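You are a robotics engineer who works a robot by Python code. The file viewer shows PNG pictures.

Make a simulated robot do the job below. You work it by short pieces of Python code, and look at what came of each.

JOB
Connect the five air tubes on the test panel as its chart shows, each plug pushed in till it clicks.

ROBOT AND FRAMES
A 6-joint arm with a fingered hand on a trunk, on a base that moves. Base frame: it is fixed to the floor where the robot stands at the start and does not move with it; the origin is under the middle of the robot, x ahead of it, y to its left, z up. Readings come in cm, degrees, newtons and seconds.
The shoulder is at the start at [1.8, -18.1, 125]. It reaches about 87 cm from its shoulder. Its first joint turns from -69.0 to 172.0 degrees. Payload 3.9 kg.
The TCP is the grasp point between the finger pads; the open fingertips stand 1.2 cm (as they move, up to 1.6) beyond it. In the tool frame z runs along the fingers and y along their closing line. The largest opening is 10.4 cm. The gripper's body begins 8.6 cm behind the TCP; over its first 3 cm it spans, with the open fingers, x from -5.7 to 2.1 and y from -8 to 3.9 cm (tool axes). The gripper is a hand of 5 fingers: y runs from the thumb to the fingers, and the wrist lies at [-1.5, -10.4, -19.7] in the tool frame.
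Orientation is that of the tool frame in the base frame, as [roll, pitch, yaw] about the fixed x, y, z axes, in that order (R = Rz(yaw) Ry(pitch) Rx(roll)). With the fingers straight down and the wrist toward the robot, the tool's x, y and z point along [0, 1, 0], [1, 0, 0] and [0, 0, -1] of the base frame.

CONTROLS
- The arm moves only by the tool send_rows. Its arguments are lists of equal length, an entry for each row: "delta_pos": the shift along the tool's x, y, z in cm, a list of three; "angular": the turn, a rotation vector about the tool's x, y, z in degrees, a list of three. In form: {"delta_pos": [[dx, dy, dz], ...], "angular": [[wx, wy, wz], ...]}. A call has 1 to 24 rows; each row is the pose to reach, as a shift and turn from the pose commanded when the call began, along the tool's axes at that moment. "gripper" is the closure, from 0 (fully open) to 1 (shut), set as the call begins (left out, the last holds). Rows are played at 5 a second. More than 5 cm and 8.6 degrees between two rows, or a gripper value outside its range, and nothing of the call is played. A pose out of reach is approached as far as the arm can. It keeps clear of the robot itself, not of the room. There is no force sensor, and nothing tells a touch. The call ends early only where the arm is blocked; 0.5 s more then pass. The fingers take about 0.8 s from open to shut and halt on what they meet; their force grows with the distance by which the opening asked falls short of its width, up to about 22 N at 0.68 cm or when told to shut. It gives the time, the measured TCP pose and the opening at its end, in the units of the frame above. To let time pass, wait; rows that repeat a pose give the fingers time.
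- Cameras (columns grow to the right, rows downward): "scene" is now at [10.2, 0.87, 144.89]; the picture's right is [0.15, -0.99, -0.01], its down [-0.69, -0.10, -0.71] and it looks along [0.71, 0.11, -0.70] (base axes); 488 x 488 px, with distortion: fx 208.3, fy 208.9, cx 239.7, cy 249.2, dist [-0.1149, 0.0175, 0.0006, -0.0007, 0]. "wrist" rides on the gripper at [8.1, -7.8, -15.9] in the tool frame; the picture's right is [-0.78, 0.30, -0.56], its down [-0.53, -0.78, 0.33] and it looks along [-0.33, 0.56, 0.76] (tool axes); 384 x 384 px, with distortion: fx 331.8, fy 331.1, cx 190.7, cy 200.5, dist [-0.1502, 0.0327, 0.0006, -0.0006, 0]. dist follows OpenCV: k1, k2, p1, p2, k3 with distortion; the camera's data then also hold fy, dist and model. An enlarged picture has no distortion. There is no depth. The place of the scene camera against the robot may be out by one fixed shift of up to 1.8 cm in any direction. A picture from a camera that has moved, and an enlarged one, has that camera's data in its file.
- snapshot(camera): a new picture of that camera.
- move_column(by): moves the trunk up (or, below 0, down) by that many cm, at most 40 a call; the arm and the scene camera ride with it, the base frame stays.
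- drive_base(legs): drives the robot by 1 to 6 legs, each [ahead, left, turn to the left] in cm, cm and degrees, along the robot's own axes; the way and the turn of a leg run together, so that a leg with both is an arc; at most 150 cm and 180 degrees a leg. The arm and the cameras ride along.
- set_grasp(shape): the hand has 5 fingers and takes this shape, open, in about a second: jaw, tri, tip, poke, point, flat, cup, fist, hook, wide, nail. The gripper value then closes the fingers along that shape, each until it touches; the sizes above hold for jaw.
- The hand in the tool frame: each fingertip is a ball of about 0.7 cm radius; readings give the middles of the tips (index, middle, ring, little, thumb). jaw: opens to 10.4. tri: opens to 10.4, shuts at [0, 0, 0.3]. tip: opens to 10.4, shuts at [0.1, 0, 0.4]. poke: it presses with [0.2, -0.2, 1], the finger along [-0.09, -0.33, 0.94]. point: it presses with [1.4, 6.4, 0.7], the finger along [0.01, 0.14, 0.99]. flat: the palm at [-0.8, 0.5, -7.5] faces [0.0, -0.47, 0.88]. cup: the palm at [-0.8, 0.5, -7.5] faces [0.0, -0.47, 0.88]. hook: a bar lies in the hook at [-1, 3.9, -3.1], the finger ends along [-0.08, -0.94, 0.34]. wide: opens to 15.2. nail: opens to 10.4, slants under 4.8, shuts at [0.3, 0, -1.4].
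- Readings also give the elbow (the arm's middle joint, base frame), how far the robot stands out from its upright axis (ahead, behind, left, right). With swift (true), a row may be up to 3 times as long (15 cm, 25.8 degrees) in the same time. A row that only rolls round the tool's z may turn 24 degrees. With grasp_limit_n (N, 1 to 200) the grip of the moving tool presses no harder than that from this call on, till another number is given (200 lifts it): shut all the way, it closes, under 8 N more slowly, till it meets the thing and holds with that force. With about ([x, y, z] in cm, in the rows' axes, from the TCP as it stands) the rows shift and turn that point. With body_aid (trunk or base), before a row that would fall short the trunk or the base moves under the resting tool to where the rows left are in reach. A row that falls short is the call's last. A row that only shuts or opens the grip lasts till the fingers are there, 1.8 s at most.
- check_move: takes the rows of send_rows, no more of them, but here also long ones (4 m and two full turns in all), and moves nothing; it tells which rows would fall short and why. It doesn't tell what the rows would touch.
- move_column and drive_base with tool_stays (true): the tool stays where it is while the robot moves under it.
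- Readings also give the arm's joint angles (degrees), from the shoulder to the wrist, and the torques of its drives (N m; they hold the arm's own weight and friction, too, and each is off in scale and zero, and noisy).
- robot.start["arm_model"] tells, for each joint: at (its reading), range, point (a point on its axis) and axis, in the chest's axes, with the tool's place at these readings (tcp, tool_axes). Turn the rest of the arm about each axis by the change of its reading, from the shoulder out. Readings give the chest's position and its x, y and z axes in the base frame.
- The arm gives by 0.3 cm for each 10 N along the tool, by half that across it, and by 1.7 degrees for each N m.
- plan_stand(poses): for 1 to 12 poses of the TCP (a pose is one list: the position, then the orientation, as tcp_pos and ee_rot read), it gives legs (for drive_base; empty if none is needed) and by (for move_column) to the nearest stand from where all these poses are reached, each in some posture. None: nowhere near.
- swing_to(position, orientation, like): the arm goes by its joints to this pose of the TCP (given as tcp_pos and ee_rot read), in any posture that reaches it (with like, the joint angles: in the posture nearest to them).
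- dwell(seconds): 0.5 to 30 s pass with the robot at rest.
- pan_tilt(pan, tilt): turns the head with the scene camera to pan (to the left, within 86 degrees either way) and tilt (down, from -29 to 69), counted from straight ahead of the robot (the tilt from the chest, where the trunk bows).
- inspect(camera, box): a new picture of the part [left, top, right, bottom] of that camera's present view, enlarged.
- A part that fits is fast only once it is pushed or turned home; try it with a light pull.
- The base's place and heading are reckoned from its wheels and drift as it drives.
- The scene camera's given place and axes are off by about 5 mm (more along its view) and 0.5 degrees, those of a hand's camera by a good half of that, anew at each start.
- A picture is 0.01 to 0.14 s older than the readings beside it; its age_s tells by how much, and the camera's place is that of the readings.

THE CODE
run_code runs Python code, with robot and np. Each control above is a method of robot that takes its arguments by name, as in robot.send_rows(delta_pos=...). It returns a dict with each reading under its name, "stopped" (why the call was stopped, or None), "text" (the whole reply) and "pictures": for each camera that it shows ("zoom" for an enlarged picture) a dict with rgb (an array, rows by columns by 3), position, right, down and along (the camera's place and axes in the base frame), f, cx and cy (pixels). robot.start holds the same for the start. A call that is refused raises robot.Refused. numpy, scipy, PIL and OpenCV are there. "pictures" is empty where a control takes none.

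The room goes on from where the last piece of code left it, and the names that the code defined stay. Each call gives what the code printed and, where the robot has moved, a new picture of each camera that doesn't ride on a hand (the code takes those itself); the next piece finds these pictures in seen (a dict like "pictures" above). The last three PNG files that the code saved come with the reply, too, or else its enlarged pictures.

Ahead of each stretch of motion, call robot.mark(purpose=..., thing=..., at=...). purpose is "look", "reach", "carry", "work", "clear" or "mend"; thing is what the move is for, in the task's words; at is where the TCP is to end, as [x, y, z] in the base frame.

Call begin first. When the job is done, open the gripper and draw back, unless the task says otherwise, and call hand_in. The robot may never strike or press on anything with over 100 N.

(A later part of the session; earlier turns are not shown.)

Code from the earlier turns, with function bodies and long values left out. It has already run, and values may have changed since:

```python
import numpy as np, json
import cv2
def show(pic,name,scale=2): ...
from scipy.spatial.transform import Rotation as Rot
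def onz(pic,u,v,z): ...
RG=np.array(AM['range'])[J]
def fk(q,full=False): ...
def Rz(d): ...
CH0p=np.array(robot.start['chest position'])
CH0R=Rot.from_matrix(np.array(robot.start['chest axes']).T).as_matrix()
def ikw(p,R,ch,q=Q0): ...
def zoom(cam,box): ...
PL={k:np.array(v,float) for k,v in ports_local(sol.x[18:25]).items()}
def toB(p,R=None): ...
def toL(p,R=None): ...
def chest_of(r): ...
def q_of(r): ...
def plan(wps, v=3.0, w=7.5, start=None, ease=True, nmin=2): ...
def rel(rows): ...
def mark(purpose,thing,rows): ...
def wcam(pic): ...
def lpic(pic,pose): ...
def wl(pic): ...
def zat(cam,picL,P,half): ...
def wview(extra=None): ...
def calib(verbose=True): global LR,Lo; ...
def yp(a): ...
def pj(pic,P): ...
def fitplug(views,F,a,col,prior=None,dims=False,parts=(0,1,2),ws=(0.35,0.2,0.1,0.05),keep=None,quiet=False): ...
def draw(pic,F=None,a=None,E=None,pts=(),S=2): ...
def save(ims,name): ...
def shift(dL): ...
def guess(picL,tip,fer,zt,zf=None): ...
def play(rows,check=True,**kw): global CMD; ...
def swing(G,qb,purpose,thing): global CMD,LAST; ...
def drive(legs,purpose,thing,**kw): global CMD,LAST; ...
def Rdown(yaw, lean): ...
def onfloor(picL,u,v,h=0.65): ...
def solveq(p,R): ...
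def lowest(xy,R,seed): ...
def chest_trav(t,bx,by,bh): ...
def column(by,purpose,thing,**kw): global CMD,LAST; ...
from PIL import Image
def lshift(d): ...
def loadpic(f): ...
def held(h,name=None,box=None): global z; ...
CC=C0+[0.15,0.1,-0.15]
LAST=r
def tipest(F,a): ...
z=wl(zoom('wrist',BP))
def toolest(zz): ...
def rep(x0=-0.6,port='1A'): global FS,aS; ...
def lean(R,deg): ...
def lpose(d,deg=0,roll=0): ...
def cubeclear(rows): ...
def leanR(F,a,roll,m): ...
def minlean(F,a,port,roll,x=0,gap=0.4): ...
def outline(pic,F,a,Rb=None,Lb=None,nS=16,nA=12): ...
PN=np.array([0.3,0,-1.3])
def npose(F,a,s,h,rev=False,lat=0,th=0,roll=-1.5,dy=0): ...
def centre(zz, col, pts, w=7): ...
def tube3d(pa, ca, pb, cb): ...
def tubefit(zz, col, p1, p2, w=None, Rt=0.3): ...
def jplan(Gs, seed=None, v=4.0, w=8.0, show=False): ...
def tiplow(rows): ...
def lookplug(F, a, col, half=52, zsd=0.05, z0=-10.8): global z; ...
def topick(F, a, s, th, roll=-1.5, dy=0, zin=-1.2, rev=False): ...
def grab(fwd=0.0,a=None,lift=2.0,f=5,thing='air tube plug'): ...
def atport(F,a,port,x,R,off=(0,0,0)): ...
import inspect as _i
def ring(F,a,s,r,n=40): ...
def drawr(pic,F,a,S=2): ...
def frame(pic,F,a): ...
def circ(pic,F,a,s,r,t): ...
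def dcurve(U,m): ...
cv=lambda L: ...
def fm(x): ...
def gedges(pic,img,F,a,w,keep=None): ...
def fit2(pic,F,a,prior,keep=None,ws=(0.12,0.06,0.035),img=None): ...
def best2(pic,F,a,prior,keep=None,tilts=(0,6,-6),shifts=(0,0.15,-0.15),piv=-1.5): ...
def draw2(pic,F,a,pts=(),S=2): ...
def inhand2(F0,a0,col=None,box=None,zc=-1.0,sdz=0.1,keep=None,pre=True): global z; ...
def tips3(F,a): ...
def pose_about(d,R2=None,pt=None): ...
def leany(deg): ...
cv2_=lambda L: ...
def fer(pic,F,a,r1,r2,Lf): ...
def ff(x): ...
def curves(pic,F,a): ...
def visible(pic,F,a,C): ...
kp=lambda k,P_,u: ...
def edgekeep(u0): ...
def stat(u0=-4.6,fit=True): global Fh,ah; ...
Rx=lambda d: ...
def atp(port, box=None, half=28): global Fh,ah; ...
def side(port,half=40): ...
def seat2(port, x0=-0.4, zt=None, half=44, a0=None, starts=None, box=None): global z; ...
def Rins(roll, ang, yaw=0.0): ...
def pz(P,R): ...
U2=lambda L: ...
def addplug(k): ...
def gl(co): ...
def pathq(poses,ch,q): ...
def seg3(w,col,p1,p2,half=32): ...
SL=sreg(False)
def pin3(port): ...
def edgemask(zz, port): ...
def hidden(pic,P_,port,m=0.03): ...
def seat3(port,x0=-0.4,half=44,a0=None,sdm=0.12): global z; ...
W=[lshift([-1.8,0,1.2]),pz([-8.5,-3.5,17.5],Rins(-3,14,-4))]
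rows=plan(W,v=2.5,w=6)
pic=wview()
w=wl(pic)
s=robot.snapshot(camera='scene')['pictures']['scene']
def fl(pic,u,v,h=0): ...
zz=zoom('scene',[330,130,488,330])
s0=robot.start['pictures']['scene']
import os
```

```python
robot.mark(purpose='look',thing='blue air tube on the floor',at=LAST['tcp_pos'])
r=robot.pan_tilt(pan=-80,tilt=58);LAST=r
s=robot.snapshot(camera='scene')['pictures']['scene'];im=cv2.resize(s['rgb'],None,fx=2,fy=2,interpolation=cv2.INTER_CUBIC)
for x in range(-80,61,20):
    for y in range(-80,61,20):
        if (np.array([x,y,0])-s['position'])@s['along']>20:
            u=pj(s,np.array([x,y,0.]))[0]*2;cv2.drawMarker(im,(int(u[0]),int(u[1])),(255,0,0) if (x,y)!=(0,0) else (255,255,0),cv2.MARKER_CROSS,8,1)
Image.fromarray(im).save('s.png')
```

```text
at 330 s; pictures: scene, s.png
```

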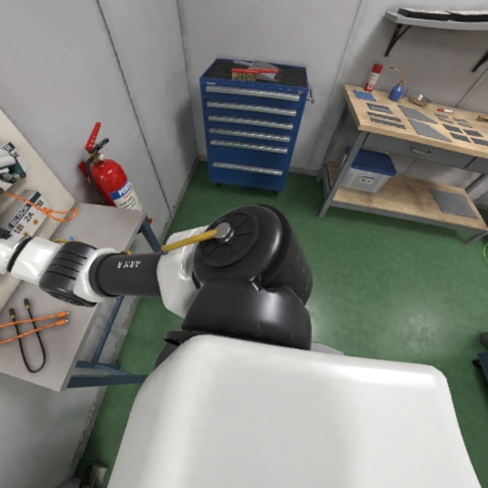

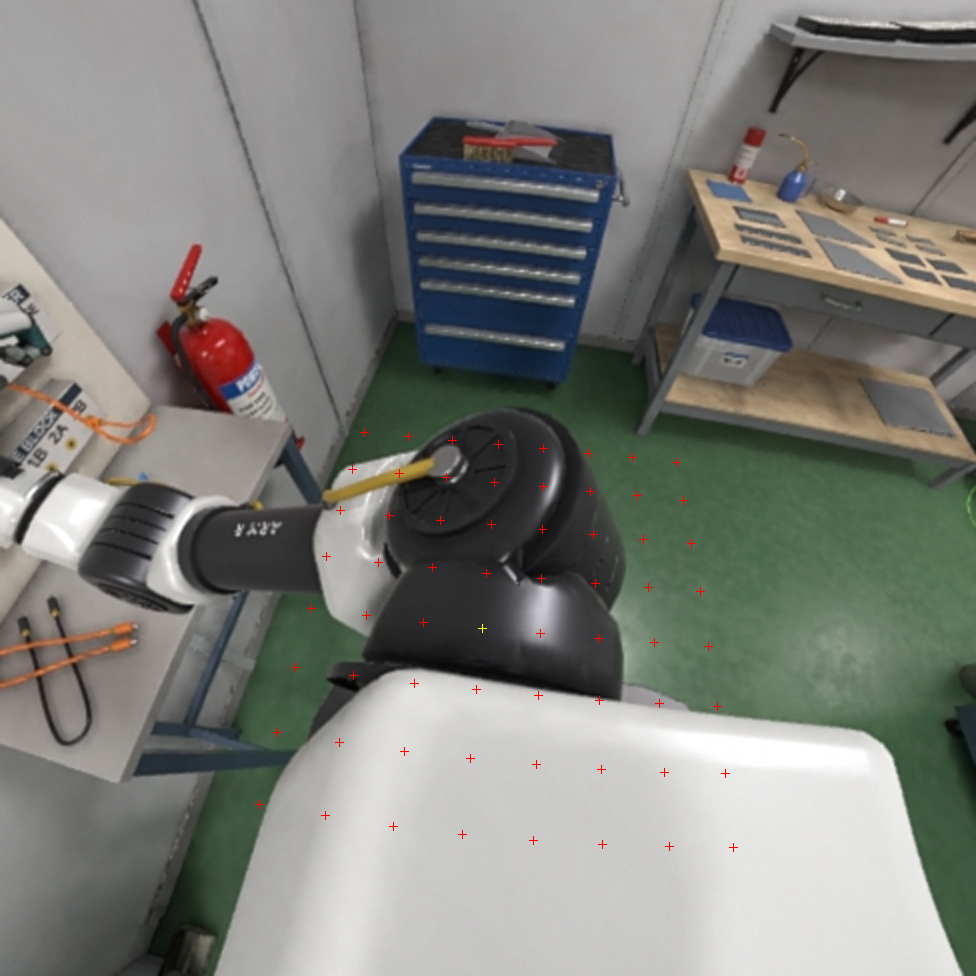

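```python
print(SL['position']);im=cv2.resize(SL['rgb'][315:395,255:335],None,fx=10,fy=10,interpolation=cv2.INTER_CUBIC)
import glob
fs=sorted(glob.glob('pics/*scene*'),key=os.path.getmtime);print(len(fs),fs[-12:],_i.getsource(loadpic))
ims=[]
for f in fs[-40:]:
    if f.endswith('.png'):
        I=np.array(Image.open(f).convert('RGB'))[315:395,255:335].astype(int);ims.append((int(((I[...,2]-I[...,0])>50).sum()),f))
print(sorted(ims)[-5:])
f=sorted(ims)[-1][1];I=np.array(Image.open(f).convert('RGB'));Image.fromarray(cv2.resize(I[315:395,255:335],None,fx=10,fy=10,interpolation=cv2.INTER_CUBIC)).save('a.png')
```

```text
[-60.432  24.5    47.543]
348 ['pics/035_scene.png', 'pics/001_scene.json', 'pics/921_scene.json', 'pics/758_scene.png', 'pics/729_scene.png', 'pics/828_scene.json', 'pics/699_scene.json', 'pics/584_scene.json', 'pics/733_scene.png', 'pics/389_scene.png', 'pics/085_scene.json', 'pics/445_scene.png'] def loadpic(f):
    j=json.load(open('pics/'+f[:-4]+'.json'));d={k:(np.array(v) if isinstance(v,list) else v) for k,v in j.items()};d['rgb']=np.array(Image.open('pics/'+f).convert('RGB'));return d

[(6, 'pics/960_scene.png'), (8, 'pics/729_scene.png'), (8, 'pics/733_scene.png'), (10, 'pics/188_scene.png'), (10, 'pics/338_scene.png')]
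at 330 s; pictures: a.png
```

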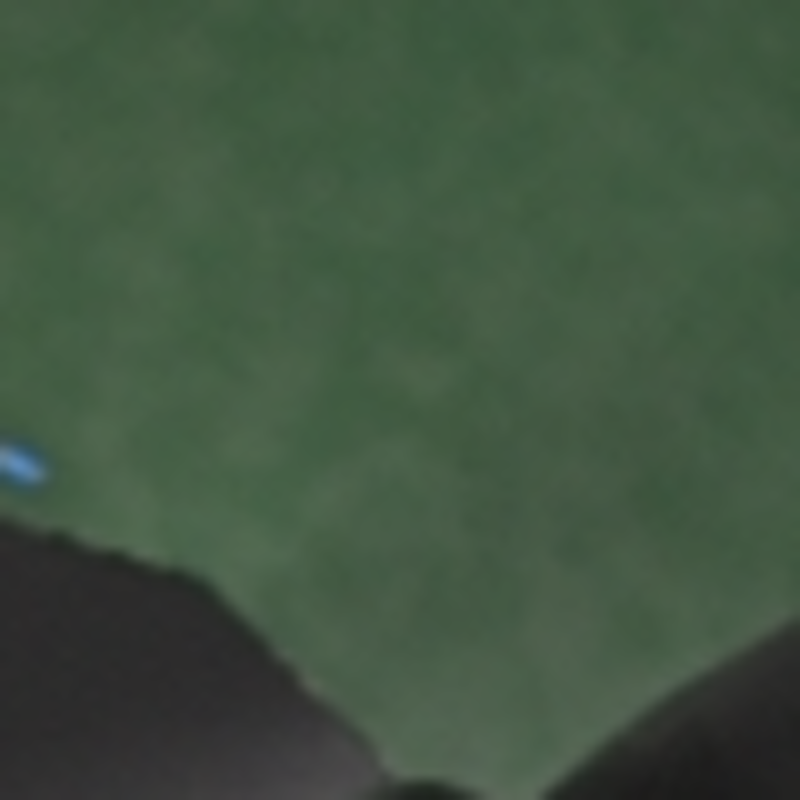

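```python
for nm,p in dict(Ltip=(286,373),Lfer=(285,366),Lmid=(282,350),Rtip=(300,367),Rfer=(298,361),Rmid=(292,345),apex=(283,335)).items(): print(nm,toB(onfloor(SL,*p)).round(1))
fs=sorted([f for f in os.listdir('pics') if f.endswith('scene.png')],key=lambda f:int(f.split('_')[0]));print(fs[-30:])
c_=[]
for f in fs[-45:]:
    I=np.array(Image.open('pics/'+f).convert('RGB'))[315:395,255:335].astype(int);c_.append((int(((I[...,2]-I[...,0])>50).sum()),f))
f=max(c_)[1];print(max(c_));I=np.array(Image.open('pics/'+f).convert('RGB'));Image.fromarray(cv2.resize(I[315:395,255:335],None,fx=10,fy=10,interpolation=cv2.INTER_CUBIC)).save('a.png')
```

```text
Ltip [11.4 -0.5  0.7]
Lfer [14.9 -2.8  0.7]
Lmid [23.6 -7.8  0.7]
Rtip [  8.7 -10.1   0.7]
Rfer [ 12.1 -11.6   0.7]
Rmid [ 22.  -15.5   0.7]
apex [ 30.7 -15.1   0.6]
['863_scene.png', '869_scene.png', '873_scene.png', '878_scene.png', '887_scene.png', '892_scene.png', '896_scene.png', '902_scene.png', '907_scene.png', '910_scene.png', '915_scene.png', '918_scene.png', '921_scene.png', '926_scene.png', '934_scene.png', '941_scene.png', '952_scene.png', '956_scene.png', '960_scene.png', '965_scene.png', '970_scene.png', '975_scene.png', '980_scene.png', '986_scene.png', '990_scene.png', '996_scene.png', '1006_scene.png', '1007_scene.png', '1010_scene.png', '1011_scene.png']
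(14, '902_scene.png')
at 330 s; pictures: a.png
```

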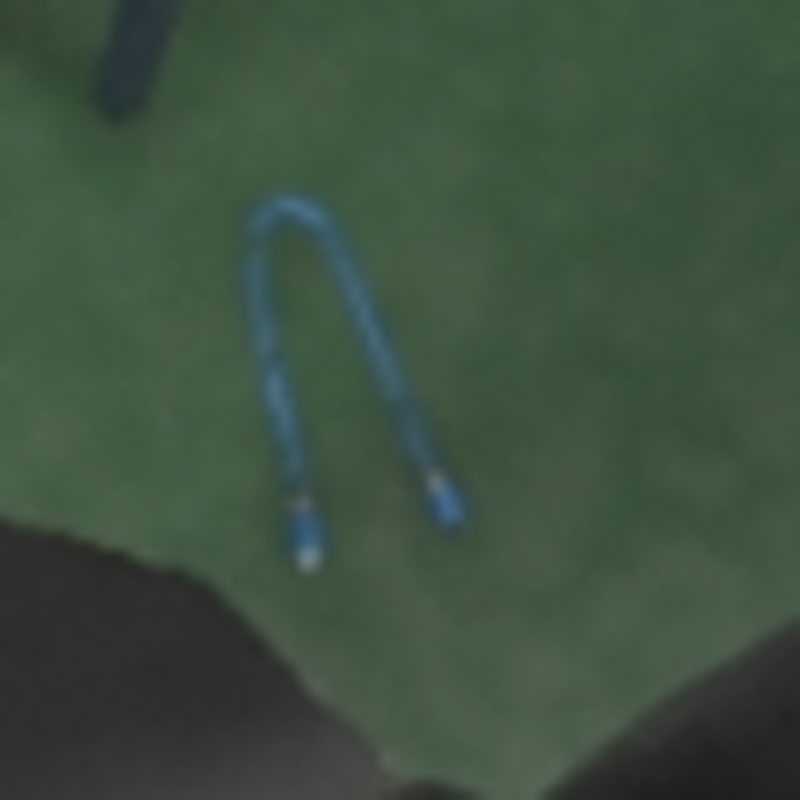

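```python
def arcleg(goal,frac=1.0):
    x,y,h=LAST['robot x, y, heading'];th=np.radians(goal[2]-h);d=Rz(-h)[:2,:2]@np.array([goal[0]-x,goal[1]-y])
    if abs(th)>1e-3: V=np.array([[np.sin(th),-(1-np.cos(th))],[1-np.cos(th),np.sin(th)]])/th;d=np.linalg.solve(V,d)
    return [float(d[0]*frac),float(d[1]*frac),float(np.degrees(th)*frac)]
goal=(-0.3,-54.5,125);leg=arcleg(goal,0.3);print(leg)
r=drive([leg],'mend','blue air tube on the floor');print(arcleg(goal))
```

```text
[-32.45533229931818, -18.234105458979624, 38.940000000000005]
t 332.9 [-26.27, 19.13, 32.5] None gap 2.61
[-75.0361946115498, -44.514678598423814, 92.5]
at 333 s; pictures: scene
```

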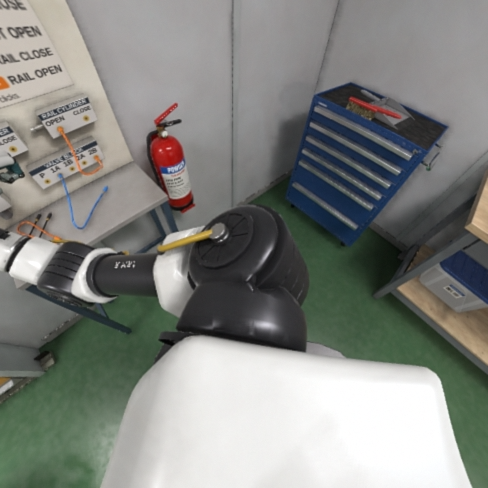

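```python
r=drive([arcleg(goal)],'mend','blue air tube on the floor')
r=robot.pan_tilt(pan=-35,tilt=62);LAST=r
s=robot.snapshot(camera='scene')['pictures']['scene'];show(s,'s.png',2);print(LAST['stands out'],LAST['tcp_pos'])
```

```text
t 338.9 [-1.75, -55.76, 121.6] None gap 2.61
[62.1, 29.5, 28.4, 39.6] [-5.06, 13.52, 113.65]
at 340 s; pictures: scene, s.png
```

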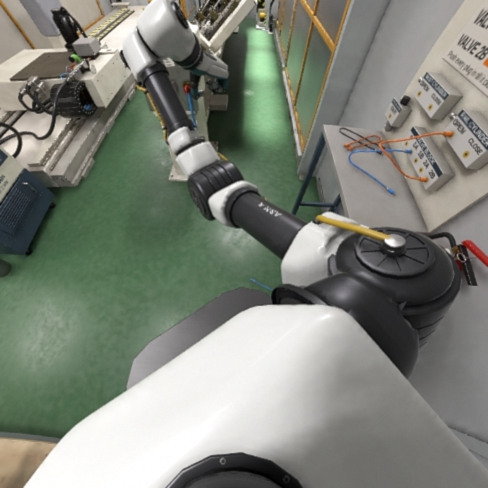

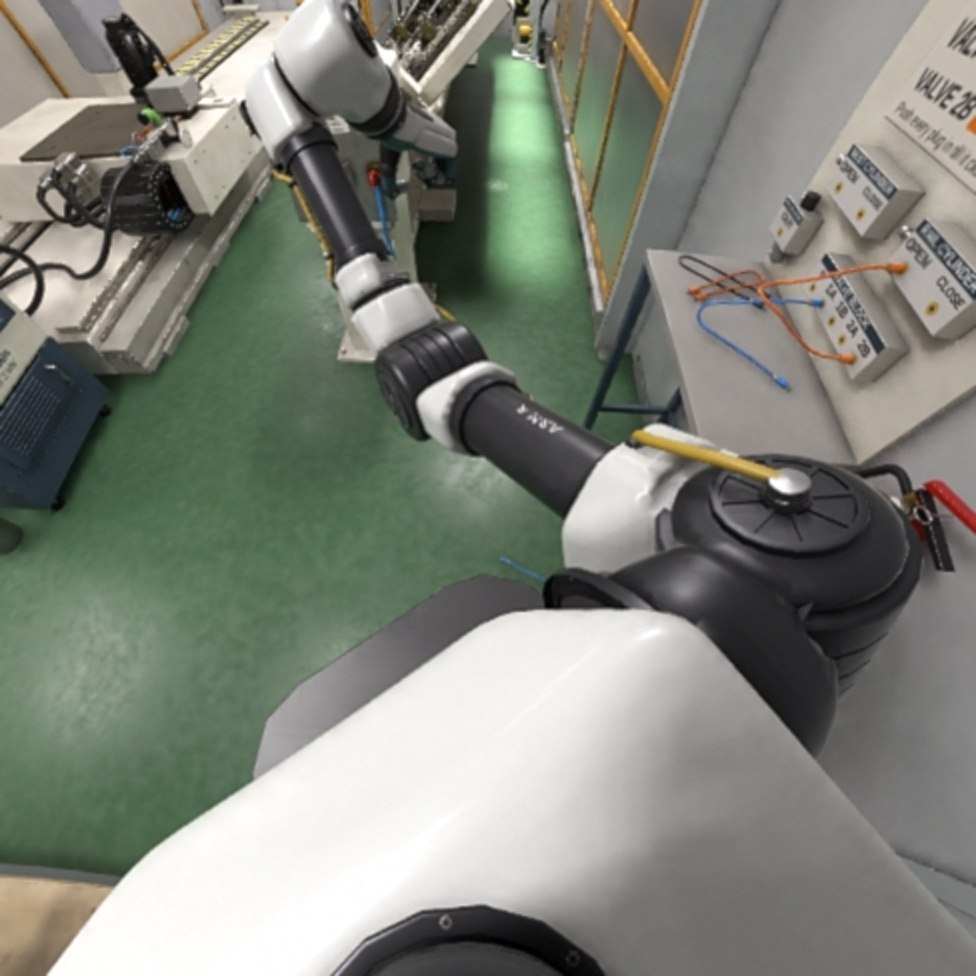

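```python
bx,by,bh=LAST['robot x, y, heading'];print(onz(s,252,279.5,0.65).round(1),onz(s,270,288,0.3).round(1))
WR=np.array([-1.5,-10.4,-19.7])
def floorpose(rho,bear,r_,ln,zp):
    R=Rdown(bh+r_,ln);wv=R@(WR-PN);wx=np.array([bx,by])+rho*np.array([np.cos(np.radians(bh+bear)),np.sin(np.radians(bh+bear))]);pin=np.r_[wx-wv[:2],zp];return pin-R@PN,R
ch=chest_trav(0,bx,by,bh)
for ln in (14,16,18,20,-16):
    for zp in (0.9,1.2):
        p,R=floorpose(37.8,-50,33,ln,zp);q=solveq(p,R);print(ln,zp,(p+R@PN).round(1),'wrist',(p+R@WR).round(1),None if q is None else q.round(0))
chu=chest_of(LAST)
for zp in (50,55,60):
    p,R=floorpose(37.8,-50,33,16,zp);print(zp,ikw(p,R,chu,[10,5,40,-20,-25,50]),ikw(p,R,chu,q_of(LAST)))
```

```text
[12.6 -1.9  0.7] [24.8 -8.7  0.3]
14 0.9 [ 11.  -14.    0.9] wrist [ 10.2 -19.9  21.3] None
14 1.2 [ 11.  -14.    1.2] wrist [ 10.2 -19.9  21.6] [ 41.  12.   7. 124.   8. -68.]
16 0.9 [ 10.7 -14.7   0.9] wrist [ 10.2 -19.9  21.5] None
16 1.2 [ 10.7 -14.7   1.2] wrist [ 10.2 -19.9  21.8] [ 41.  13.   5. 133.   6. -77.]
18 0.9 [ 10.4 -15.3   0.9] wrist [ 10.2 -19.9  21.6] None
18 1.2 [ 10.4 -15.3   1.2] wrist [ 10.2 -19.9  21.9] [ 40.  14.   4. 155.   3. -99.]
20 0.9 [ 10.  -16.    0.9] wrist [ 10.2 -19.9  21.7] None
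20 1.2 [ 10.  -16.    1.2] wrist [ 10.2 -19.9  22. ] None
-16 0.9 [15.  -5.5  0.9] wrist [ 10.2 -19.9  15.7] None
-16 1.2 [15.  -5.5  1.2] wrist [ 10.2 -19.9  16. ] None
50 (array([  0.167,   5.499,  45.629, -21.627, -34.568,  74.806]), np.float64(0.0010682927226718492)) (array([  0.167,   5.5  ,  45.629, -21.619, -34.568,  74.797]), np.float64(0.0012478111213028197))
55 (array([ -7.438,   6.281,  66.632, -15.79 , -47.379,  68.558]), np.float64(0.002593037561375663)) (array([ -7.438,   6.283,  66.635, -15.777, -47.383,  68.544]), np.float64(0.0024496980755414725))
60 (array([-12.226,   7.393,  81.952, -12.741, -57.684,  65.58 ]), np.float64(0.00010167575057729332)) (array([-12.226,   7.393,  81.952, -12.741, -57.684,  65.579]), np.float64(6.94301784125792e-05))
at 340 s; pictures: none, as the robot has not moved
```

```python
p,R=floorpose(38.5,-50,30,14,52);qb,er=ikw(p,R,chu,[0,5,50,-20,-40,72]);print(qb.round(0),er)
r=swing(toL(p,R),qb,'mend','blue air tube on the floor')
pic=robot.snapshot(camera='wrist')['pictures']['wrist'];show(pic,'w.png',2)
```

```text
[ -2.   6.  52. -22. -39.  77.] 0.000848904451215587
t 344.1 pinch [-54.25 -26.5  -45.16] err [0.06 0.04 0.1 ] q [ -3.   6.  54. -22. -40.  77.] None gap 2.61
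at 344 s; pictures: scene, w.png
```

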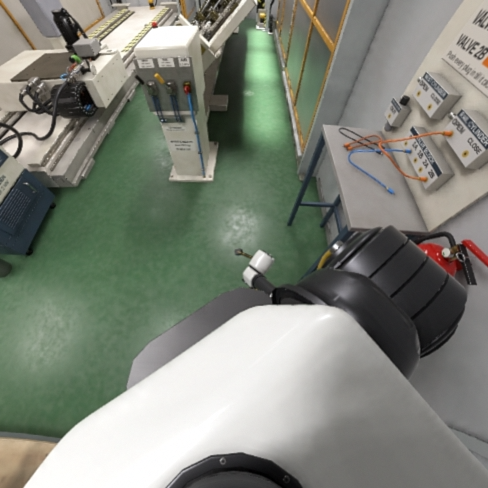

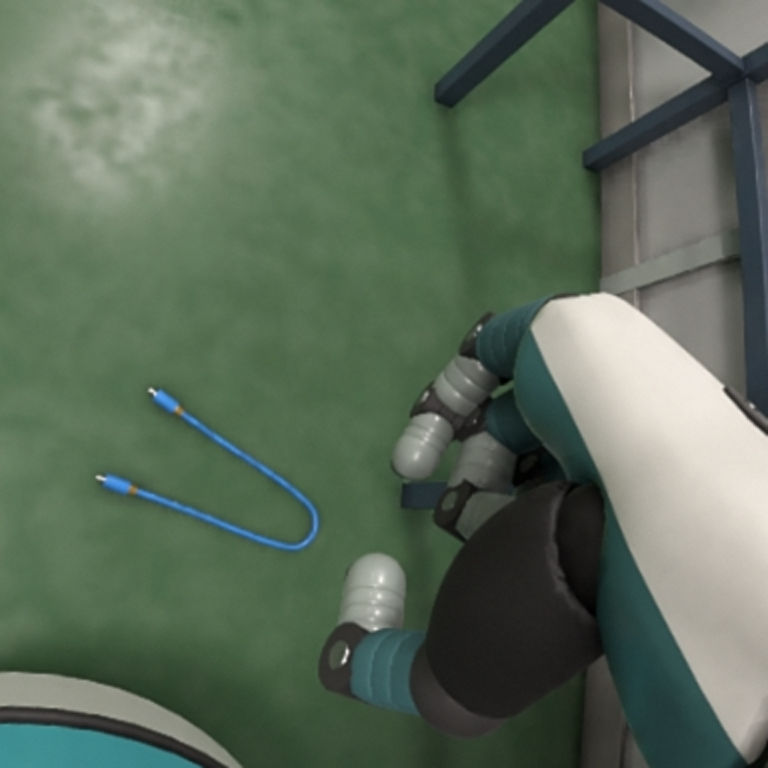

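```python
def wb(pic): return lpic(pic,toB(*wcam(pic)))
def floorplug(F,a,half=40,z0=0.65,zsd=0.05):
    global z
    pic=robot.snapshot(camera='wrist')['pictures']['wrist'];z=wb(zat('wrist',wb(pic),F-1.0*a,half))
    pr=lambda F,a:np.r_[(F[2]-z0)/zsd,np.degrees(np.arcsin(a[2]))/2]
    F_,a_=fitplug([z],F,a,'b',prior=pr,parts=(0,1,2,3),ws=(0.6,0.35,0.2,0.1),quiet=True);F_,a_,sc,E=fit2(z,F_,a_,pr)
    pt,Rt=toolest(z);Ft,at=Rt.T@(F_-pt),Rt.T@a_;floorplug.pose=(pt,Rt);floorplug.x=Ft+at*(0.3-Ft[0])/at[0]
    print('plug',F_.round(2),np.round(yp(a_),1),'score %.0f/%d'%(sc,len(E)),'| tool F',Ft.round(2),at.round(3),'at pinch',floorplug.x.round(2),'pinch by cam',(pt+Rt@PN).round(2));z['im']=draw2(z,F_,a_);return F_,a_
w=wb(pic);F0,a0=guess(w,(98,478),(133,490),0.65);Ff,af=floorplug(F0,a0,28);save([z['im']],'z.png');held.col='b'
pin=Ff-1.9*af;yw=yp(af)[0]
for H in (bh,bh+4,bh+8):
    R=Rdown(yw,15);wx=(pin+R@(WR-PN))[:2];c=wx-37.5*np.array([np.cos(np.radians(H-50)),np.sin(np.radians(H-50))]);print(H,'r',yw-H,c.round(2),np.round(arcleg((c[0],c[1],H)),2))
```

```text
plug [  8.08 -11.38   0.62] [161.5  -2.9] score 85/101 | tool F [ 4.26 12.45 48.76] [ 0.984 -0.154  0.094] at pinch [ 0.3  13.08 48.38] pinch by cam [ 11.71 -13.41  52.19]
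121.6 r 39.905486313702426 [ -1.93 -53.15] [ 2.32 -1.22  0.  ]
125.6 r 35.905486313702426 [  0.58 -53.89] [ 0.27 -2.98  4.  ]
129.6 r 31.905486313702426 [  3.14 -54.45] [-1.78 -4.74  8.  ]
at 344 s; pictures: z.png
```

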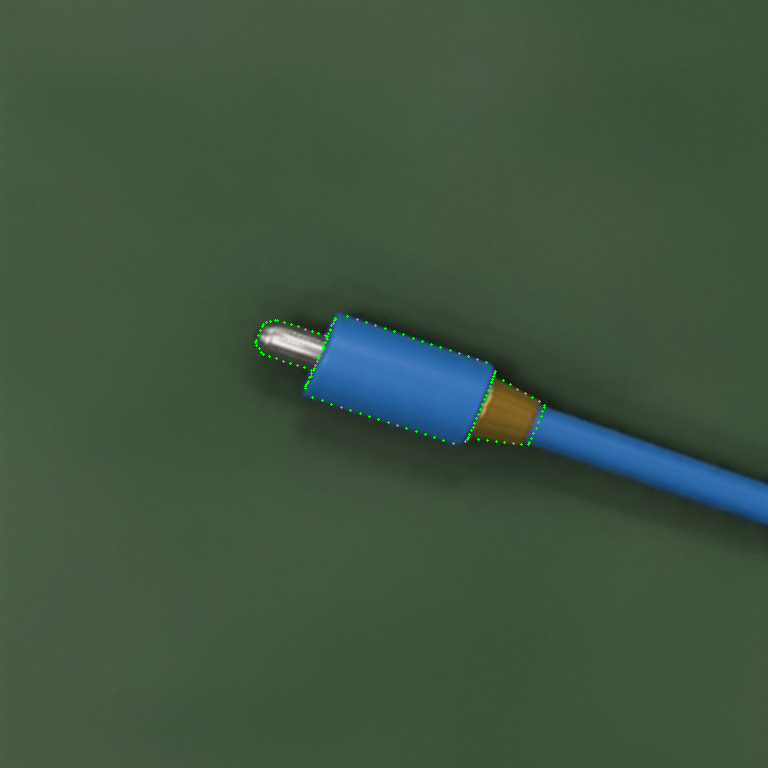

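```python
H=131;R=Rdown(159,14);wx=(pin+R@(WR-PN))[:2];c=wx-37.6*np.array([np.cos(np.radians(H-50)),np.sin(np.radians(H-50))])
r=drive([arcleg((c[0],c[1],H))],'mend','blue air tube on the floor');print(c,LAST['tcp_pos'])
r=column(-35.5,'mend','blue air tube on the floor');print(r['stopped'],r['ee_rot'],r['chest position'])
Ff,af=floorplug(Ff,af,36);pic=robot.snapshot(camera='wrist')['pictures']['wrist'];save([draw(wb(pic)),z['im']],'z.png')
bx,by,bh=LAST['robot x, y, heading'];ch=chest_of(LAST);pin=Ff-1.9*af
for ln in (10,12,14,16,18):
    R=Rdown(159,ln);wx=(pin+R@(WR-PN))[:2]-[bx,by];print(ln,'rho %.2f bearing %.1f'%(np.linalg.norm(wx),np.degrees(np.arctan2(wx[1],wx[0]))-bh),lowest((pin-R@PN)[:2],R,[38,11,10,-40,-10,100])[0]+(R@PN)[2])
```

```text
t 345.9 [3.88, -55.56, 131.1] None gap 2.61
[  3.656 -55.03 ] [10.01, -11.39, 50.86]
t 351.0 [9.94, -11.32, 15.33] [0.0, 45.7] [  0.   9.  86. -18. -47.  77.] gap 2.61
None [-166.0, -0.2, 161.1] [-2.98, -46.96, 85.91]
plug [  8.19 -11.51   0.61] [161.8   2.3] score 102/119 | tool F [ 1.93  2.89 14.59] [ 0.999 -0.024 -0.034] at pinch [ 0.3   2.93 14.64] pinch by cam [ 10.07 -11.1   16.73]
10 rho 36.62 bearing -49.4 1.9569562021914642
12 rho 37.30 bearing -49.6 1.8408237295299001
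14 rho 37.99 bearing -49.9 1.7614178765702373
16 rho 38.69 bearing -50.1 1.7192917108543968
18 rho 39.39 bearing -50.3 1.7149222291589041
at 351 s; pictures: scene, z.png
```

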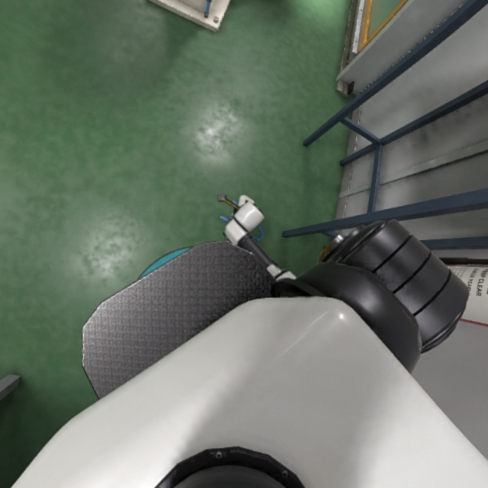

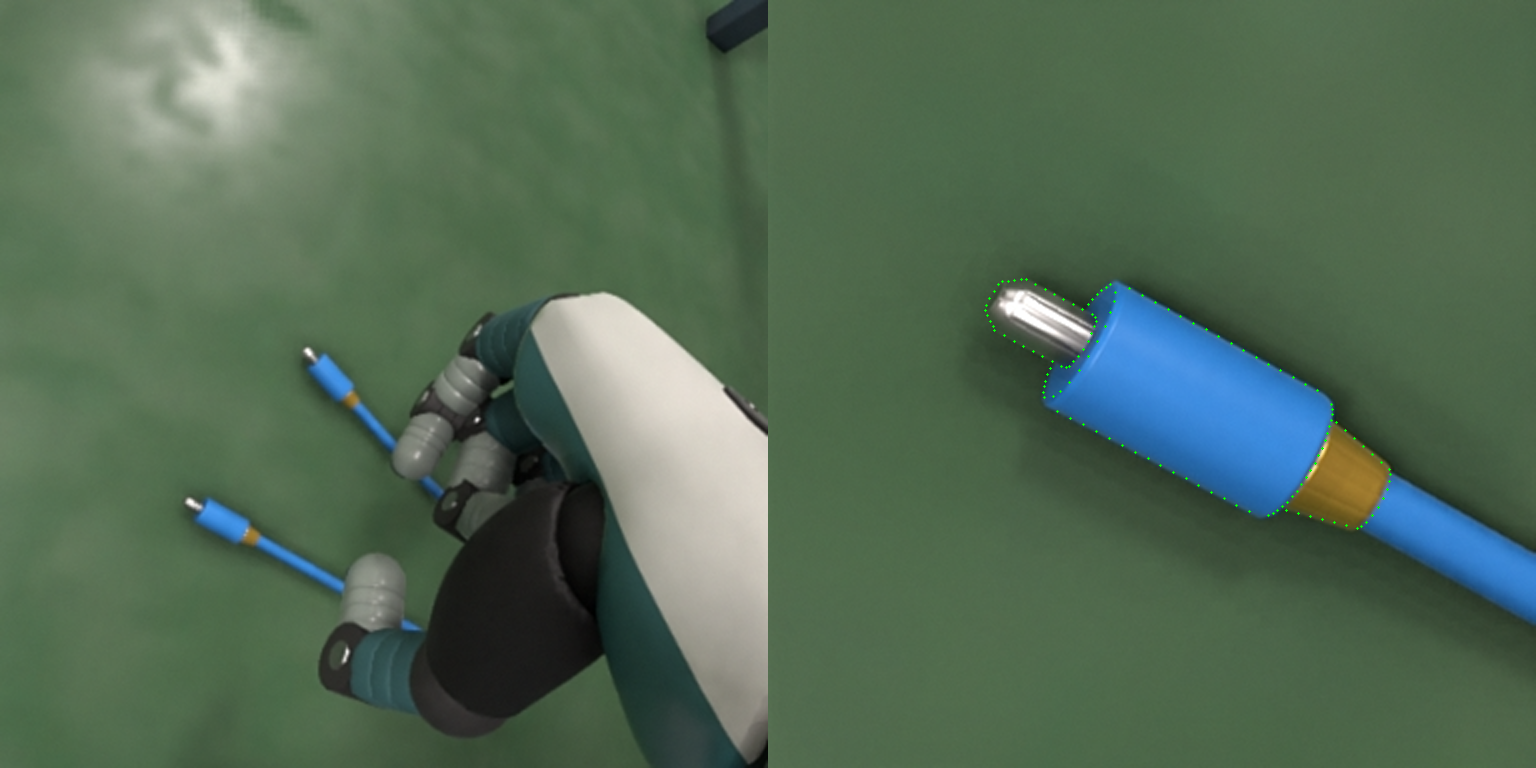

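```python
def reach_ok(pin,R):
    t=robot.check_move(**rel([(pin-R@PN,R)]))['text'];return t
print(reach_ok(np.r_[pin[:2],3.0],Rdown(159,14)));print(reach_ok(np.r_[pin[:2],1.2],Rdown(159,14)));print(LAST['chest axes'],chest_trav(0,bx,by,bh))
```

```text
would fall short: row 1 (row 1: the arm would meet the robot's body; short by 10.4 cm and 1.0 degrees; no clear posture reaches the last pose from here; with body_aid the robot looks for a place from which the rows are in reach)
fingertips at the last pose, as now bent (base frame): [[11.0, -10.4, 2.6], [11.5, -12.2, 6.4], [12.9, -12.9, 7.2], [14.0, -13.3, 7.9], [9.6, -14.1, 3.6]]
would fall short: row 1 (row 1: the arm would meet the robot's body; short by 12.1 cm and 2.0 degrees; another posture of the arm reaches the last pose; with body_aid the robot looks for a place from which the rows are in reach)
fingertips at the last pose, as now bent (base frame): [[11.0, -10.4, 0.7], [11.5, -12.2, 4.6], [12.9, -12.9, 5.4], [14.0, -13.2, 6.1], [9.6, -14.1, 1.8]]
[[-0.5654, 0.644, -0.5154], [-0.7524, -0.6587, 0.0024], [-0.3379, 0.3892, 0.8569]] (array([ -2.876, -46.914,  86.1  ]), array([[-0.565, -0.754, -0.337],
       [ 0.647, -0.657,  0.386],
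       [-0.512,  0.   ,  0.859]]))
at 351 s; pictures: scene
```

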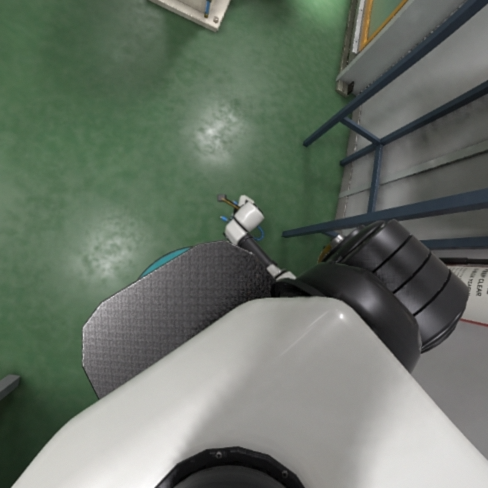

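```python
rad=np.array([np.cos(np.radians(bh-50)),np.sin(np.radians(bh-50)),0])
def chk(rows): return robot.check_move(**rel(rows))['text'].split('\n')[0]
def downpath(pinf,R,bul,zs=(14,11.5,9,7,5.5,4.2,3.2,2.4,1.8)):
    return [(np.r_[pinf[:2],z_]+rad*np.interp(z_,[pinf[2],pinf[2]+1,4,8,12,17],np.array([0,0.25,0.7,1,1,0.4])*bul)-R@PN,R) for z_ in zs if z_>pinf[2]+0.2]+[(pinf-R@PN,R)]
for ln in (12,14,16):
  for bul in (2,4):
    for zf in (1.3,0.9):
        print(ln,bul,zf,chk(downpath(np.r_[pin[:2],zf],Rdown(159,ln),bul))[:230])
```

```text
12 2 1.3 would fall short: row 2, 3, 4, 5, 6, 7, 8, 9, 10 (row 2: the arm would meet the robot's body; short by 0.5 cm and 0.0 degrees; another posture of the arm reaches the last pose; with body_aid the robot looks for a place from which 
12 2 0.9 would fall short: row 2, 3, 4, 5, 6, 7, 8, 9, 10 (row 2: the arm would meet the robot's body; short by 0.5 cm and 0.0 degrees; another posture of the arm reaches the last pose; with body_aid the robot looks for a place from which 
12 4 1.3 would fall short: row 5, 6, 7, 8, 9, 10 (row 5: the arm would meet the robot's body; short by 0.5 cm and 0.0 degrees; another posture of the arm reaches the last pose; with body_aid the robot looks for a place from which the rows 
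12 4 0.9 would fall short: row 5, 6, 7, 8, 9, 10 (row 5: the arm would meet the robot's body; short by 0.5 cm and 0.0 degrees; another posture of the arm reaches the last pose; with body_aid the robot looks for a place from which the rows 
14 2 1.3 would fall short: row 3, 4, 5, 6, 7, 8, 9, 10 (row 3: the arm would meet the robot's body; short by 0.5 cm and 0.0 degrees; another posture of the arm reaches the last pose; with body_aid the robot looks for a place from which the
14 2 0.9 would fall short: row 3, 4, 5, 6, 7, 8, 9, 10 (row 3: the arm would meet the robot's body; short by 0.5 cm and 0.0 degrees; another posture of the arm reaches the last pose; with body_aid the robot looks for a place from which the
14 4 1.3 would fall short: row 6, 7, 8, 9, 10 (row 6: the arm would meet the robot's body; short by 1.1 cm and 0.0 degrees; another posture of the arm reaches the last pose; with body_aid the robot looks for a place from which the rows are
14 4 0.9 would fall short: row 6, 7, 8, 9, 10 (row 6: the arm would meet the robot's body; short by 1.1 cm and 0.0 degrees; another posture of the arm reaches the last pose; with body_aid the robot looks for a place from which the rows are
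16 2 1.3 would fall short: row 4, 5, 6, 7, 8, 9, 10 (row 4: the arm would meet the robot's body; short by 1.0 cm and 0.0 degrees; another posture of the arm reaches the last pose; with body_aid the robot looks for a place from which the ro
16 2 0.9 would fall short: row 4, 5, 6, 7, 8, 9, 10 (row 4: the arm would meet the robot's body; short by 1.0 cm and 0.0 degrees; another posture of the arm reaches the last pose; with body_aid the robot looks for a place from which the ro
16 4 1.3 would fall short: row 7, 10 (row 7: the arm would meet the robot's body; short by 1.1 cm and 0.0 degrees; another posture of the arm reaches the last pose; with body_aid the robot looks for a place from which the rows are in reach
16 4 0.9 would fall short: row 9, 10 (row 9: the arm is stretched; short by 0.4 cm and 0.0 degrees; another posture of the arm reaches the last pose; with body_aid the robot looks for a place from which the rows are in reach)
at 351 s; pictures: scene
```

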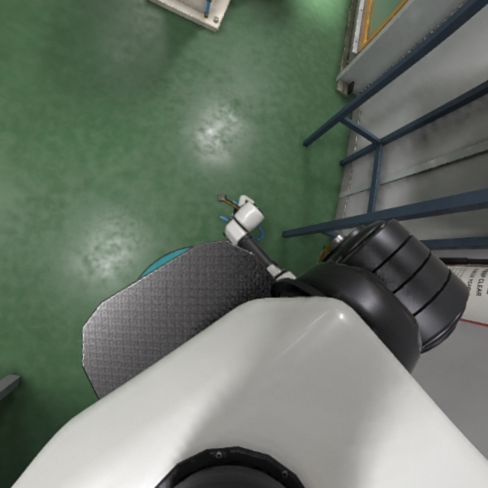

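```python
def fp(rho,zp,ln=14,bear=-50,yw=159):
    p,R=floorpose(rho,bear,yw-bh,ln,zp);return p,R
def short(t):
    import re
    m=re.search(r'row (\d+): ([^;]*); short by ([\d.]+)',t);return 'ok' if m is None else (m.group(1)+':'+m.group(2)[-10:]+' '+m.group(3))
for bear in (-45,-50,-56,-62):
  print('bearing',bear)
  for zp in (4,3,2.4,1.9,1.5,1.2,0.9):
    out=[]
    for rho in (37,37.5,38,38.5,39,40,41):
        rows=[fp(44,12,14,bear),fp(44,6,14,bear),fp(42,max(zp,3.6),14,bear),fp(max(rho,40),max(zp,2.6),14,bear),fp(rho,zp,14,bear)];out.append(short(chk(rows)))
    print('  ',zp,out)
```

```text
bearing -45
   4 ["2:bot's body 4.0", "2:bot's body 4.0", "2:bot's body 4.0", "2:bot's body 4.0", "2:bot's body 4.0", "2:bot's body 4.0", "2:bot's body 4.0"]
   3 ["2:bot's body 4.0", "2:bot's body 4.0", "2:bot's body 4.0", "2:bot's body 4.0", "2:bot's body 4.0", "2:bot's body 4.0", "2:bot's body 4.0"]
   2.4 ["2:bot's body 4.0", "2:bot's body 4.0", "2:bot's body 4.0", "2:bot's body 4.0", "2:bot's body 4.0", "2:bot's body 4.0", "2:bot's body 4.0"]
   1.9 ["2:bot's body 4.0", "2:bot's body 4.0", "2:bot's body 4.0", "2:bot's body 4.0", "2:bot's body 4.0", "2:bot's body 4.0", "2:bot's body 4.0"]
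   1.5 ["2:bot's body 4.0", "2:bot's body 4.0", "2:bot's body 4.0", "2:bot's body 4.0", "2:bot's body 4.0", "2:bot's body 4.0", "2:bot's body 4.0"]
   1.2 ["2:bot's body 4.0", "2:bot's body 4.0", "2:bot's body 4.0", "2:bot's body 4.0", "2:bot's body 4.0", "2:bot's body 4.0", "2:bot's body 4.0"]
   0.9 ["2:bot's body 4.0", "2:bot's body 4.0", "2:bot's body 4.0", "2:bot's body 4.0", "2:bot's body 4.0", "2:bot's body 4.0", "2:bot's body 4.0"]
bearing -50
   4 ["4:bot's body 0.5", "4:bot's body 0.5", "4:bot's body 0.5", "4:bot's body 0.5", "4:bot's body 0.5", "4:bot's body 0.5", 'ok']
   3 ["5:bot's body 2.2", "5:bot's body 1.6", "5:bot's body 1.2", "5:bot's body 0.7", 'ok', 'ok', 'ok']
   2.4 ["5:bot's body 1.3", "5:bot's body 0.9", "5:bot's body 0.4", 'ok', 'ok', 'ok', 'ok']
   1.9 ['ok', 'ok', 'ok', 'ok', 'ok', '5: stretched 0.4', '5: shoulder) 0.5']
   1.5 ['ok', 'ok', 'ok', '5: shoulder) 0.5', '5: shoulder) 0.6', '5: stretched 0.8', '5: shoulder) 0.9']
   1.2 ['5: shoulder) 0.8', '5: shoulder) 1.0', '5: shoulder) 1.1', '5: shoulder) 1.0', '5: shoulder) 0.9', '5: stretched 1.1', '5: shoulder) 1.2']
   0.9 ['5: shoulder) 1.6', '5: shoulder) 1.5', '5: shoulder) 1.4', '5: stretched 1.8', '5: stretched 1.6', '5: stretched 1.4', '5: shoulder) 1.5']
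bearing -56
   4 ["5:bot's body 2.3", "5:bot's body 1.8", "5:bot's body 1.3", "5:bot's body 0.8", "5:bot's body 0.4", 'ok', 'ok']
   3 ["5:bot's body 0.9", "5:bot's body 0.6", 'ok', 'ok', 'ok', 'ok', 'ok']
   2.4 ['ok', 'ok', 'ok', 'ok', 'ok', 'ok', '5: shoulder) 0.3']
   1.9 ['ok', 'ok', 'ok', 'ok', '5: shoulder) 0.6', '5: shoulder) 0.6', '5: shoulder) 0.8']
   1.5 ['5: shoulder) 1.1', '5: shoulder) 1.0', '5: shoulder) 1.2', '5: shoulder) 1.3', '5: shoulder) 1.1', '5: shoulder) 1.0', '5: shoulder) 1.2']
   1.2 ['5: shoulder) 2.2', '5: shoulder) 1.9', '5: shoulder) 1.8', '5: shoulder) 1.7', '5: shoulder) 1.4', '5: shoulder) 1.3', '5: shoulder) 1.5']
   0.9 ['5: shoulder) 2.3', '5: shoulder) 2.1', '5: shoulder) 2.1', '5: shoulder) 1.9', '5: shoulder) 1.7', '5: shoulder) 1.6', '5: shoulder) 1.8']
bearing -62
   4 ["5:bot's body 0.6", 'ok', 'ok', 'ok', 'ok', 'ok', 'ok']
   3 ['ok', 'ok', 'ok', 'ok', 'ok', 'ok', '4: shoulder) 1.2']
   2.4 ['4: shoulder) 2.2', '4: shoulder) 2.2', '4: shoulder) 2.2', '4: shoulder) 2.2', '4: shoulder) 2.2', '4: shoulder) 2.2', '4: shoulder) 1.4']
   1.9 ['4: shoulder) 2.2', '4: shoulder) 2.2', '4: shoulder) 2.2', '4: shoulder) 2.2', '4: shoulder) 2.2', '4: shoulder) 2.2', '4: shoulder) 1.4']
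   1.5 ['4: shoulder) 2.2', '4: shoulder) 2.2', '4: shoulder) 2.2', '4: shoulder) 2.2', '4: shoulder) 2.2', '4: shoulder) 2.2', '4: shoulder) 1.4']
   1.2 ['4: shoulder) 2.2', '4: shoulder) 2.2', '4: shoulder) 2.2', '4: shoulder) 2.2', '4: shoulder) 2.2', '4: shoulder) 2.2', '4: shoulder) 1.4']
   0.9 ['4: shoulder) 2.2', '4: shoulder) 2.2', '4: shoulder) 2.2', '4: shoulder) 2.2', '4: shoulder) 2.2', '4: shoulder) 2.2', '4: shoulder) 1.4']
at 351 s; pictures: scene
```

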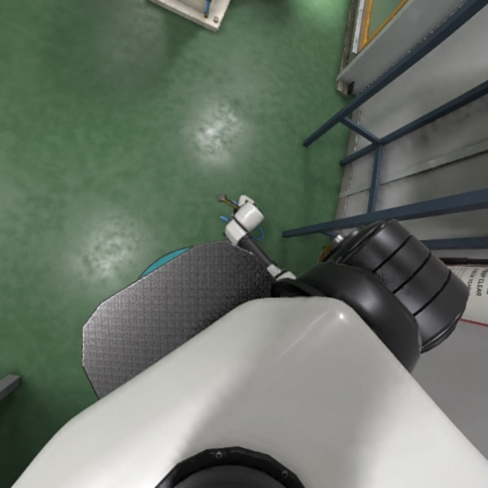

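```python
for q4 in range(-160,161,40):
    best=max((np.linalg.norm(fk([30,10,q3,q4,0,0],True)[2][4]-fk([30,10,q3,q4,0,0],True)[2][1]),q3) for q3 in range(2,20));print(q4,np.round(best,2),end=' | ')
print()
for yw in (159,):
  for ln in (0,4,8,12,16):
    for sd in ([38,11,10,-40,-10,100],[40,12,8,124,10,-68],[40,12,8,-150,10,-150],[40,12,8,50,-10,0]):
        p,R=floorpose(37.6,-50,yw-bh,ln,1);zl,q=lowest(p[:2],R,sd);print(yw,ln,'pinch z %.2f'%(zl+(R@PN)[2]),q.round(0))
```

```text
-160 [63.81  7.  ] | -120 [63.7  2. ] | -80 [63.68  2.  ] | -40 [63.72  3.  ] | 0 [63.98 11.  ] | 40 [64.49 18.  ] | 80 [64.85 19.  ] | 120 [64.73 19.  ] | 160 [64.22 15.  ] | 
159 0 pinch z 3.84 [  29.   12.   12. -109.  -22.  172.]
159 0 pinch z 2.33 [ 35.  11.  20. 106.  22. -47.]
159 0 pinch z 100.30 [  38.   12.    2. -128.   -4. -172.]
159 0 pinch z 8.57 [ 12.  18.  65. 148.  36. -85.]
159 4 pinch z 3.10 [  29.   12.   10. -109.  -19.  172.]
159 4 pinch z 1.71 [ 35.  12.  19. 113.  19. -54.]
159 4 pinch z 100.30 [  37.   12.    2. -127.   -8. -172.]
159 4 pinch z 100.30 [44. 10.  2. 61. -0. -9.]
159 8 pinch z 2.46 [  30.   12.    9. -109.  -15.  172.]
159 8 pinch z 1.22 [ 36.  12.  17. 122.  16. -62.]
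159 8 pinch z 100.29 [  36.   13.    2. -127.   -6. -172.]
159 8 pinch z 100.29 [43.  9.  2. 48. -0.  4.]
159 12 pinch z 1.92 [  30.   12.    8. -109.  -11.  172.]
159 12 pinch z 0.88 [ 36.  13.  15. 135.  12. -74.]
159 12 pinch z 100.27 [  35.   13.    2. -126.   -9. -172.]
159 12 pinch z 100.27 [42.  9.  2. 37. -0. 16.]
159 16 pinch z 1.48 [  31.   12.    7. -109.   -7.  172.]
159 16 pinch z 0.73 [ 36.  14.  12. 153.   9. -91.]
159 16 pinch z 1.34 [  34.   13.    3. -126.   -7. -172.]
159 16 pinch z 100.25 [41.  8.  2. 24.  0. 29.]
at 351 s; pictures: none, as the robot has not moved
```

```python
p,R=fp(43,8.5,11);qb,er=ikw(p,R,ch,[25,12,50,150,30,-90]);print(qb.round(0),er)
qa=q_of(LAST)
for s_ in np.linspace(0,1,7):
    pp,RR,pts,axs=fk(qa+(qb-qa)*s_,True);f_=lambda v:Rz(-bh)@(ch[1]@v+ch[0]-[bx,by,0]);print(f_(pp).round(0),'wrist',f_(pts[4]).round(0),'cam',f_(pp+RR@CC).round(0),(ch[1]@RR[:,2]).round(2))
```

```text
[  16.   23.   59.  164.   34. -107.] 5.602120134696183
[ 29. -33.  16.] wrist [ 25. -29.  37.] cam [ 35. -25.  34.] [-0.08 -0.23 -0.97]
[ 31. -29.  13.] wrist [ 24. -32.  34.] cam [ 33. -25.  33.] [-0.26 -0.36 -0.9 ]
[ 34. -27.  12.] wrist [ 23. -34.  31.] cam [ 31. -26.  32.] [-0.43 -0.29 -0.86]
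[ 38. -30.  12.] wrist [ 23. -34.  28.] cam [ 30. -26.  31.] [-0.5  -0.07 -0.87]
[ 39. -35.  11.] wrist [ 23. -34.  27.] cam [ 31. -27.  29.] [-0.38  0.14 -0.91]
[ 36. -40.   9.] wrist [ 24. -33.  27.] cam [ 34. -28.  26.] [-0.12  0.16 -0.98]
[ 31. -41.   8.] wrist [ 27. -34.  28.] cam [ 36. -29.  24.] [ 0.1  -0.11 -0.99]
at 351 s; pictures: none, as the robot has not moved
```

```python
def fp2(rho,zp,ln,th=0,bear=-50,yw=159):
    R=Rdown(yw,ln)@Rot.from_euler('y',th,degrees=True).as_matrix();wv=R@(WR-PN);wx=np.array([bx,by])+rho*np.array([np.cos(np.radians(bh+bear)),np.sin(np.radians(bh+bear))]);return np.r_[wx-wv[:2],zp]-R@PN,R
for rho,zp in((42,7),(41,4.5),(39.5,2.8),(38.3,1.8),(37.5,1.15)):
    for th in (-10,-5,0,5):
        q,er=ikw(*fp2(rho,zp,10,th),ch,[30,12,35,140,20,-80]);print(rho,zp,th,q.round(0),round(er,2),end=' | ')
    print()
```

```text
42 7 -10 [  18.   21.   55.  164.   38. -107.] 1.71 | 42 7 -5 [  18.   21.   55.  164.   34. -105.] 2.51 | 42 7 0 [  18.   21.   54.  164.   30. -104.] 3.19 | 42 7 5 [  18.   21.   53.  164.   25. -102.] 3.78 | 
41 4.5 -10 [  22.   19.   44.  162.   32. -103.] 0.01 | 41 4.5 -5 [  22.   19.   44.  164.   28. -102.] 0.0 | 41 4.5 0 [  23.   19.   43.  164.   24. -100.] 0.44 | 41 4.5 5 [ 24.  19.  41. 164.  19. -98.] 0.78 | 
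39.5 2.8 -10 [ 26.  17.  36. 155.  28. -98.] 0.01 | 39.5 2.8 -5 [ 26.  17.  36. 156.  24. -96.] 0.0 | 39.5 2.8 0 [ 26.  17.  35. 157.  20. -93.] 0.0 | 39.5 2.8 5 [ 27.  16.  33. 155.  15. -89.] 0.0 | 
38.3 1.8 -10 [ 29.  15.  29. 149.  25. -92.] 0.02 | 38.3 1.8 -5 [ 28.  15.  30. 149.  22. -90.] 0.01 | 38.3 1.8 0 [ 29.  15.  29. 148.  17. -86.] 0.0 | 38.3 1.8 5 [ 30.  15.  27. 143.  13. -78.] 0.01 | 
37.5 1.15 -10 [ 32.  14.  22. 141.  23. -86.] 0.01 | 37.5 1.15 -5 [ 32.  14.  24. 142.  19. -83.] 0.0 | 37.5 1.15 0 [ 32.  14.  23. 138.  16. -77.] 0.01 | 37.5 1.15 5 [ 35.  13.  19. 125.  12. -62.] 0.02 |
at 351 s; pictures: none, as the robot has not moved
```

```python
for ln in (-6,-2,2):
    for rho,zp in((42.5,8),(42,6.5)): print(ln,rho,zp,ikw(*fp2(rho,zp,ln,-3),ch,[30,12,35,140,20,-80]))
p,R=fp2(42.5,7.5,-3,-3);qb,er=ikw(p,R,ch,[30,12,35,140,20,-80]);print(qb.round(0),er,(p+R@PN).round(1))
for s_ in np.linspace(0,1,7):
    pp,RR,pts,axs=fk(qa+(qb-qa)*s_,True);f_=lambda v:Rz(-bh)@(ch[1]@v+ch[0]-[bx,by,0]);print(f_(pp).round(0),'wrist',f_(pts[4]).round(0),'cam',f_(pp+RR@CC).round(0),(ch[1]@RR[:,2]).round(2))
```

```text
-6 42.5 8 (array([ 21.22 ,  19.124,  52.053, 138.558,  33.72 , -79.27 ]), np.float64(0.015321479226735438))
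-6 42 6.5 (array([ 24.828,  17.385,  44.561, 131.608,  31.07 , -73.471]), np.float64(0.0005171879722749101))
-2 42.5 8 (array([ 19.535,  20.242,  54.451, 147.896,  33.627, -86.544]), np.float64(0.013106381952587787))
-2 42 6.5 (array([ 22.61 ,  18.633,  47.935, 142.463,  30.767, -82.365]), np.float64(0.016192132578320678))
2 42.5 8 (array([ 18.2  ,  21.168,  56.072, 156.559,  33.757, -93.221]), np.float64(0.010394206112503931))
2 42 6.5 (array([ 20.992,  19.627,  50.013, 152.188,  30.717, -90.206]), np.float64(0.010909284339031614))
[ 21.  20.  52. 144.  33. -84.] 0.013158110641333563 [13.7 -2.7  7.5]
[ 29. -33.  16.] wrist [ 25. -29.  37.] cam [ 35. -25.  34.] [-0.08 -0.23 -0.97]
[ 31. -29.  12.] wrist [ 25. -32.  34.] cam [ 33. -25.  33.] [-0.26 -0.35 -0.9 ]
[ 35. -28.  11.] wrist [ 24. -33.  30.] cam [ 32. -26.  32.] [-0.42 -0.29 -0.86]
[ 38. -30.  11.] wrist [ 24. -34.  28.] cam [ 31. -26.  30.] [-0.51 -0.09 -0.86]
[ 40. -35.  10.] wrist [ 24. -33.  26.] cam [ 33. -27.  28.] [-0.43  0.13 -0.9 ]
[ 38. -40.   8.] wrist [ 25. -33.  25.] cam [ 35. -28.  25.] [-0.19  0.21 -0.96]
[ 33. -42.   6.] wrist [ 27. -33.  25.] cam [ 37. -30.  22.] [ 0.07  0.03 -1.  ]
at 351 s; pictures: none, as the robot has not moved
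```

```python
p,R=fp2(43,7.5,-3,-3,-52);qb,er=ikw(p,R,ch,[30,12,35,140,20,-80]);print(qb.round(0),er)
try:
    r=swing(toL(p,R),qb,'mend','blue air tube plug on the floor')
    print(LAST['trunk travel left (down, up)'],LAST['chest position'])
    for ln in (8,10,12,14):
        R=Rdown(159,ln)@Rot.from_euler('y',-2,degrees=True).as_matrix();wx=(pin+R@(WR-PN))[:2]-[bx,by];rho=np.linalg.norm(wx);bear=np.degrees(np.arctan2(wx[1],wx[0]))-bh
        print(ln,'rho %.1f'%rho,[short(chk([fp2(42,5,2,-3,-52),fp2(max(rho+1.5,39.5),3,ln-3,-2,-51),fp2(rho+0.6,1.9,ln,-2,bear),fp2(rho,zp,ln,-2,bear)])) for zp in(1.6,1.3,1.1,0.9,0.6)])
except robot.Refused as e: print(e)
```

```text
[ 21.  21.  50. 145.  31. -83.] 0.0184321939169422
t 356.4 pinch [-51.42 -15.35 -89.72] err [-0.01  0.04  0.06] q [ 20.  21.  52. 145.  32. -84.] None gap 2.61
[0.0, 45.7] [-2.85, -46.81, 85.89]
8 rho 36.1 ['ok', 'ok', 'ok', 'ok', 'ok']
10 rho 36.8 ['ok', 'ok', 'ok', 'ok', 'ok']
12 rho 37.5 ['ok', 'ok', 'ok', 'ok', 'ok']
14 rho 38.1 ['ok', 'ok', 'ok', 'ok', 'ok']
at 356 s; pictures: scene
```

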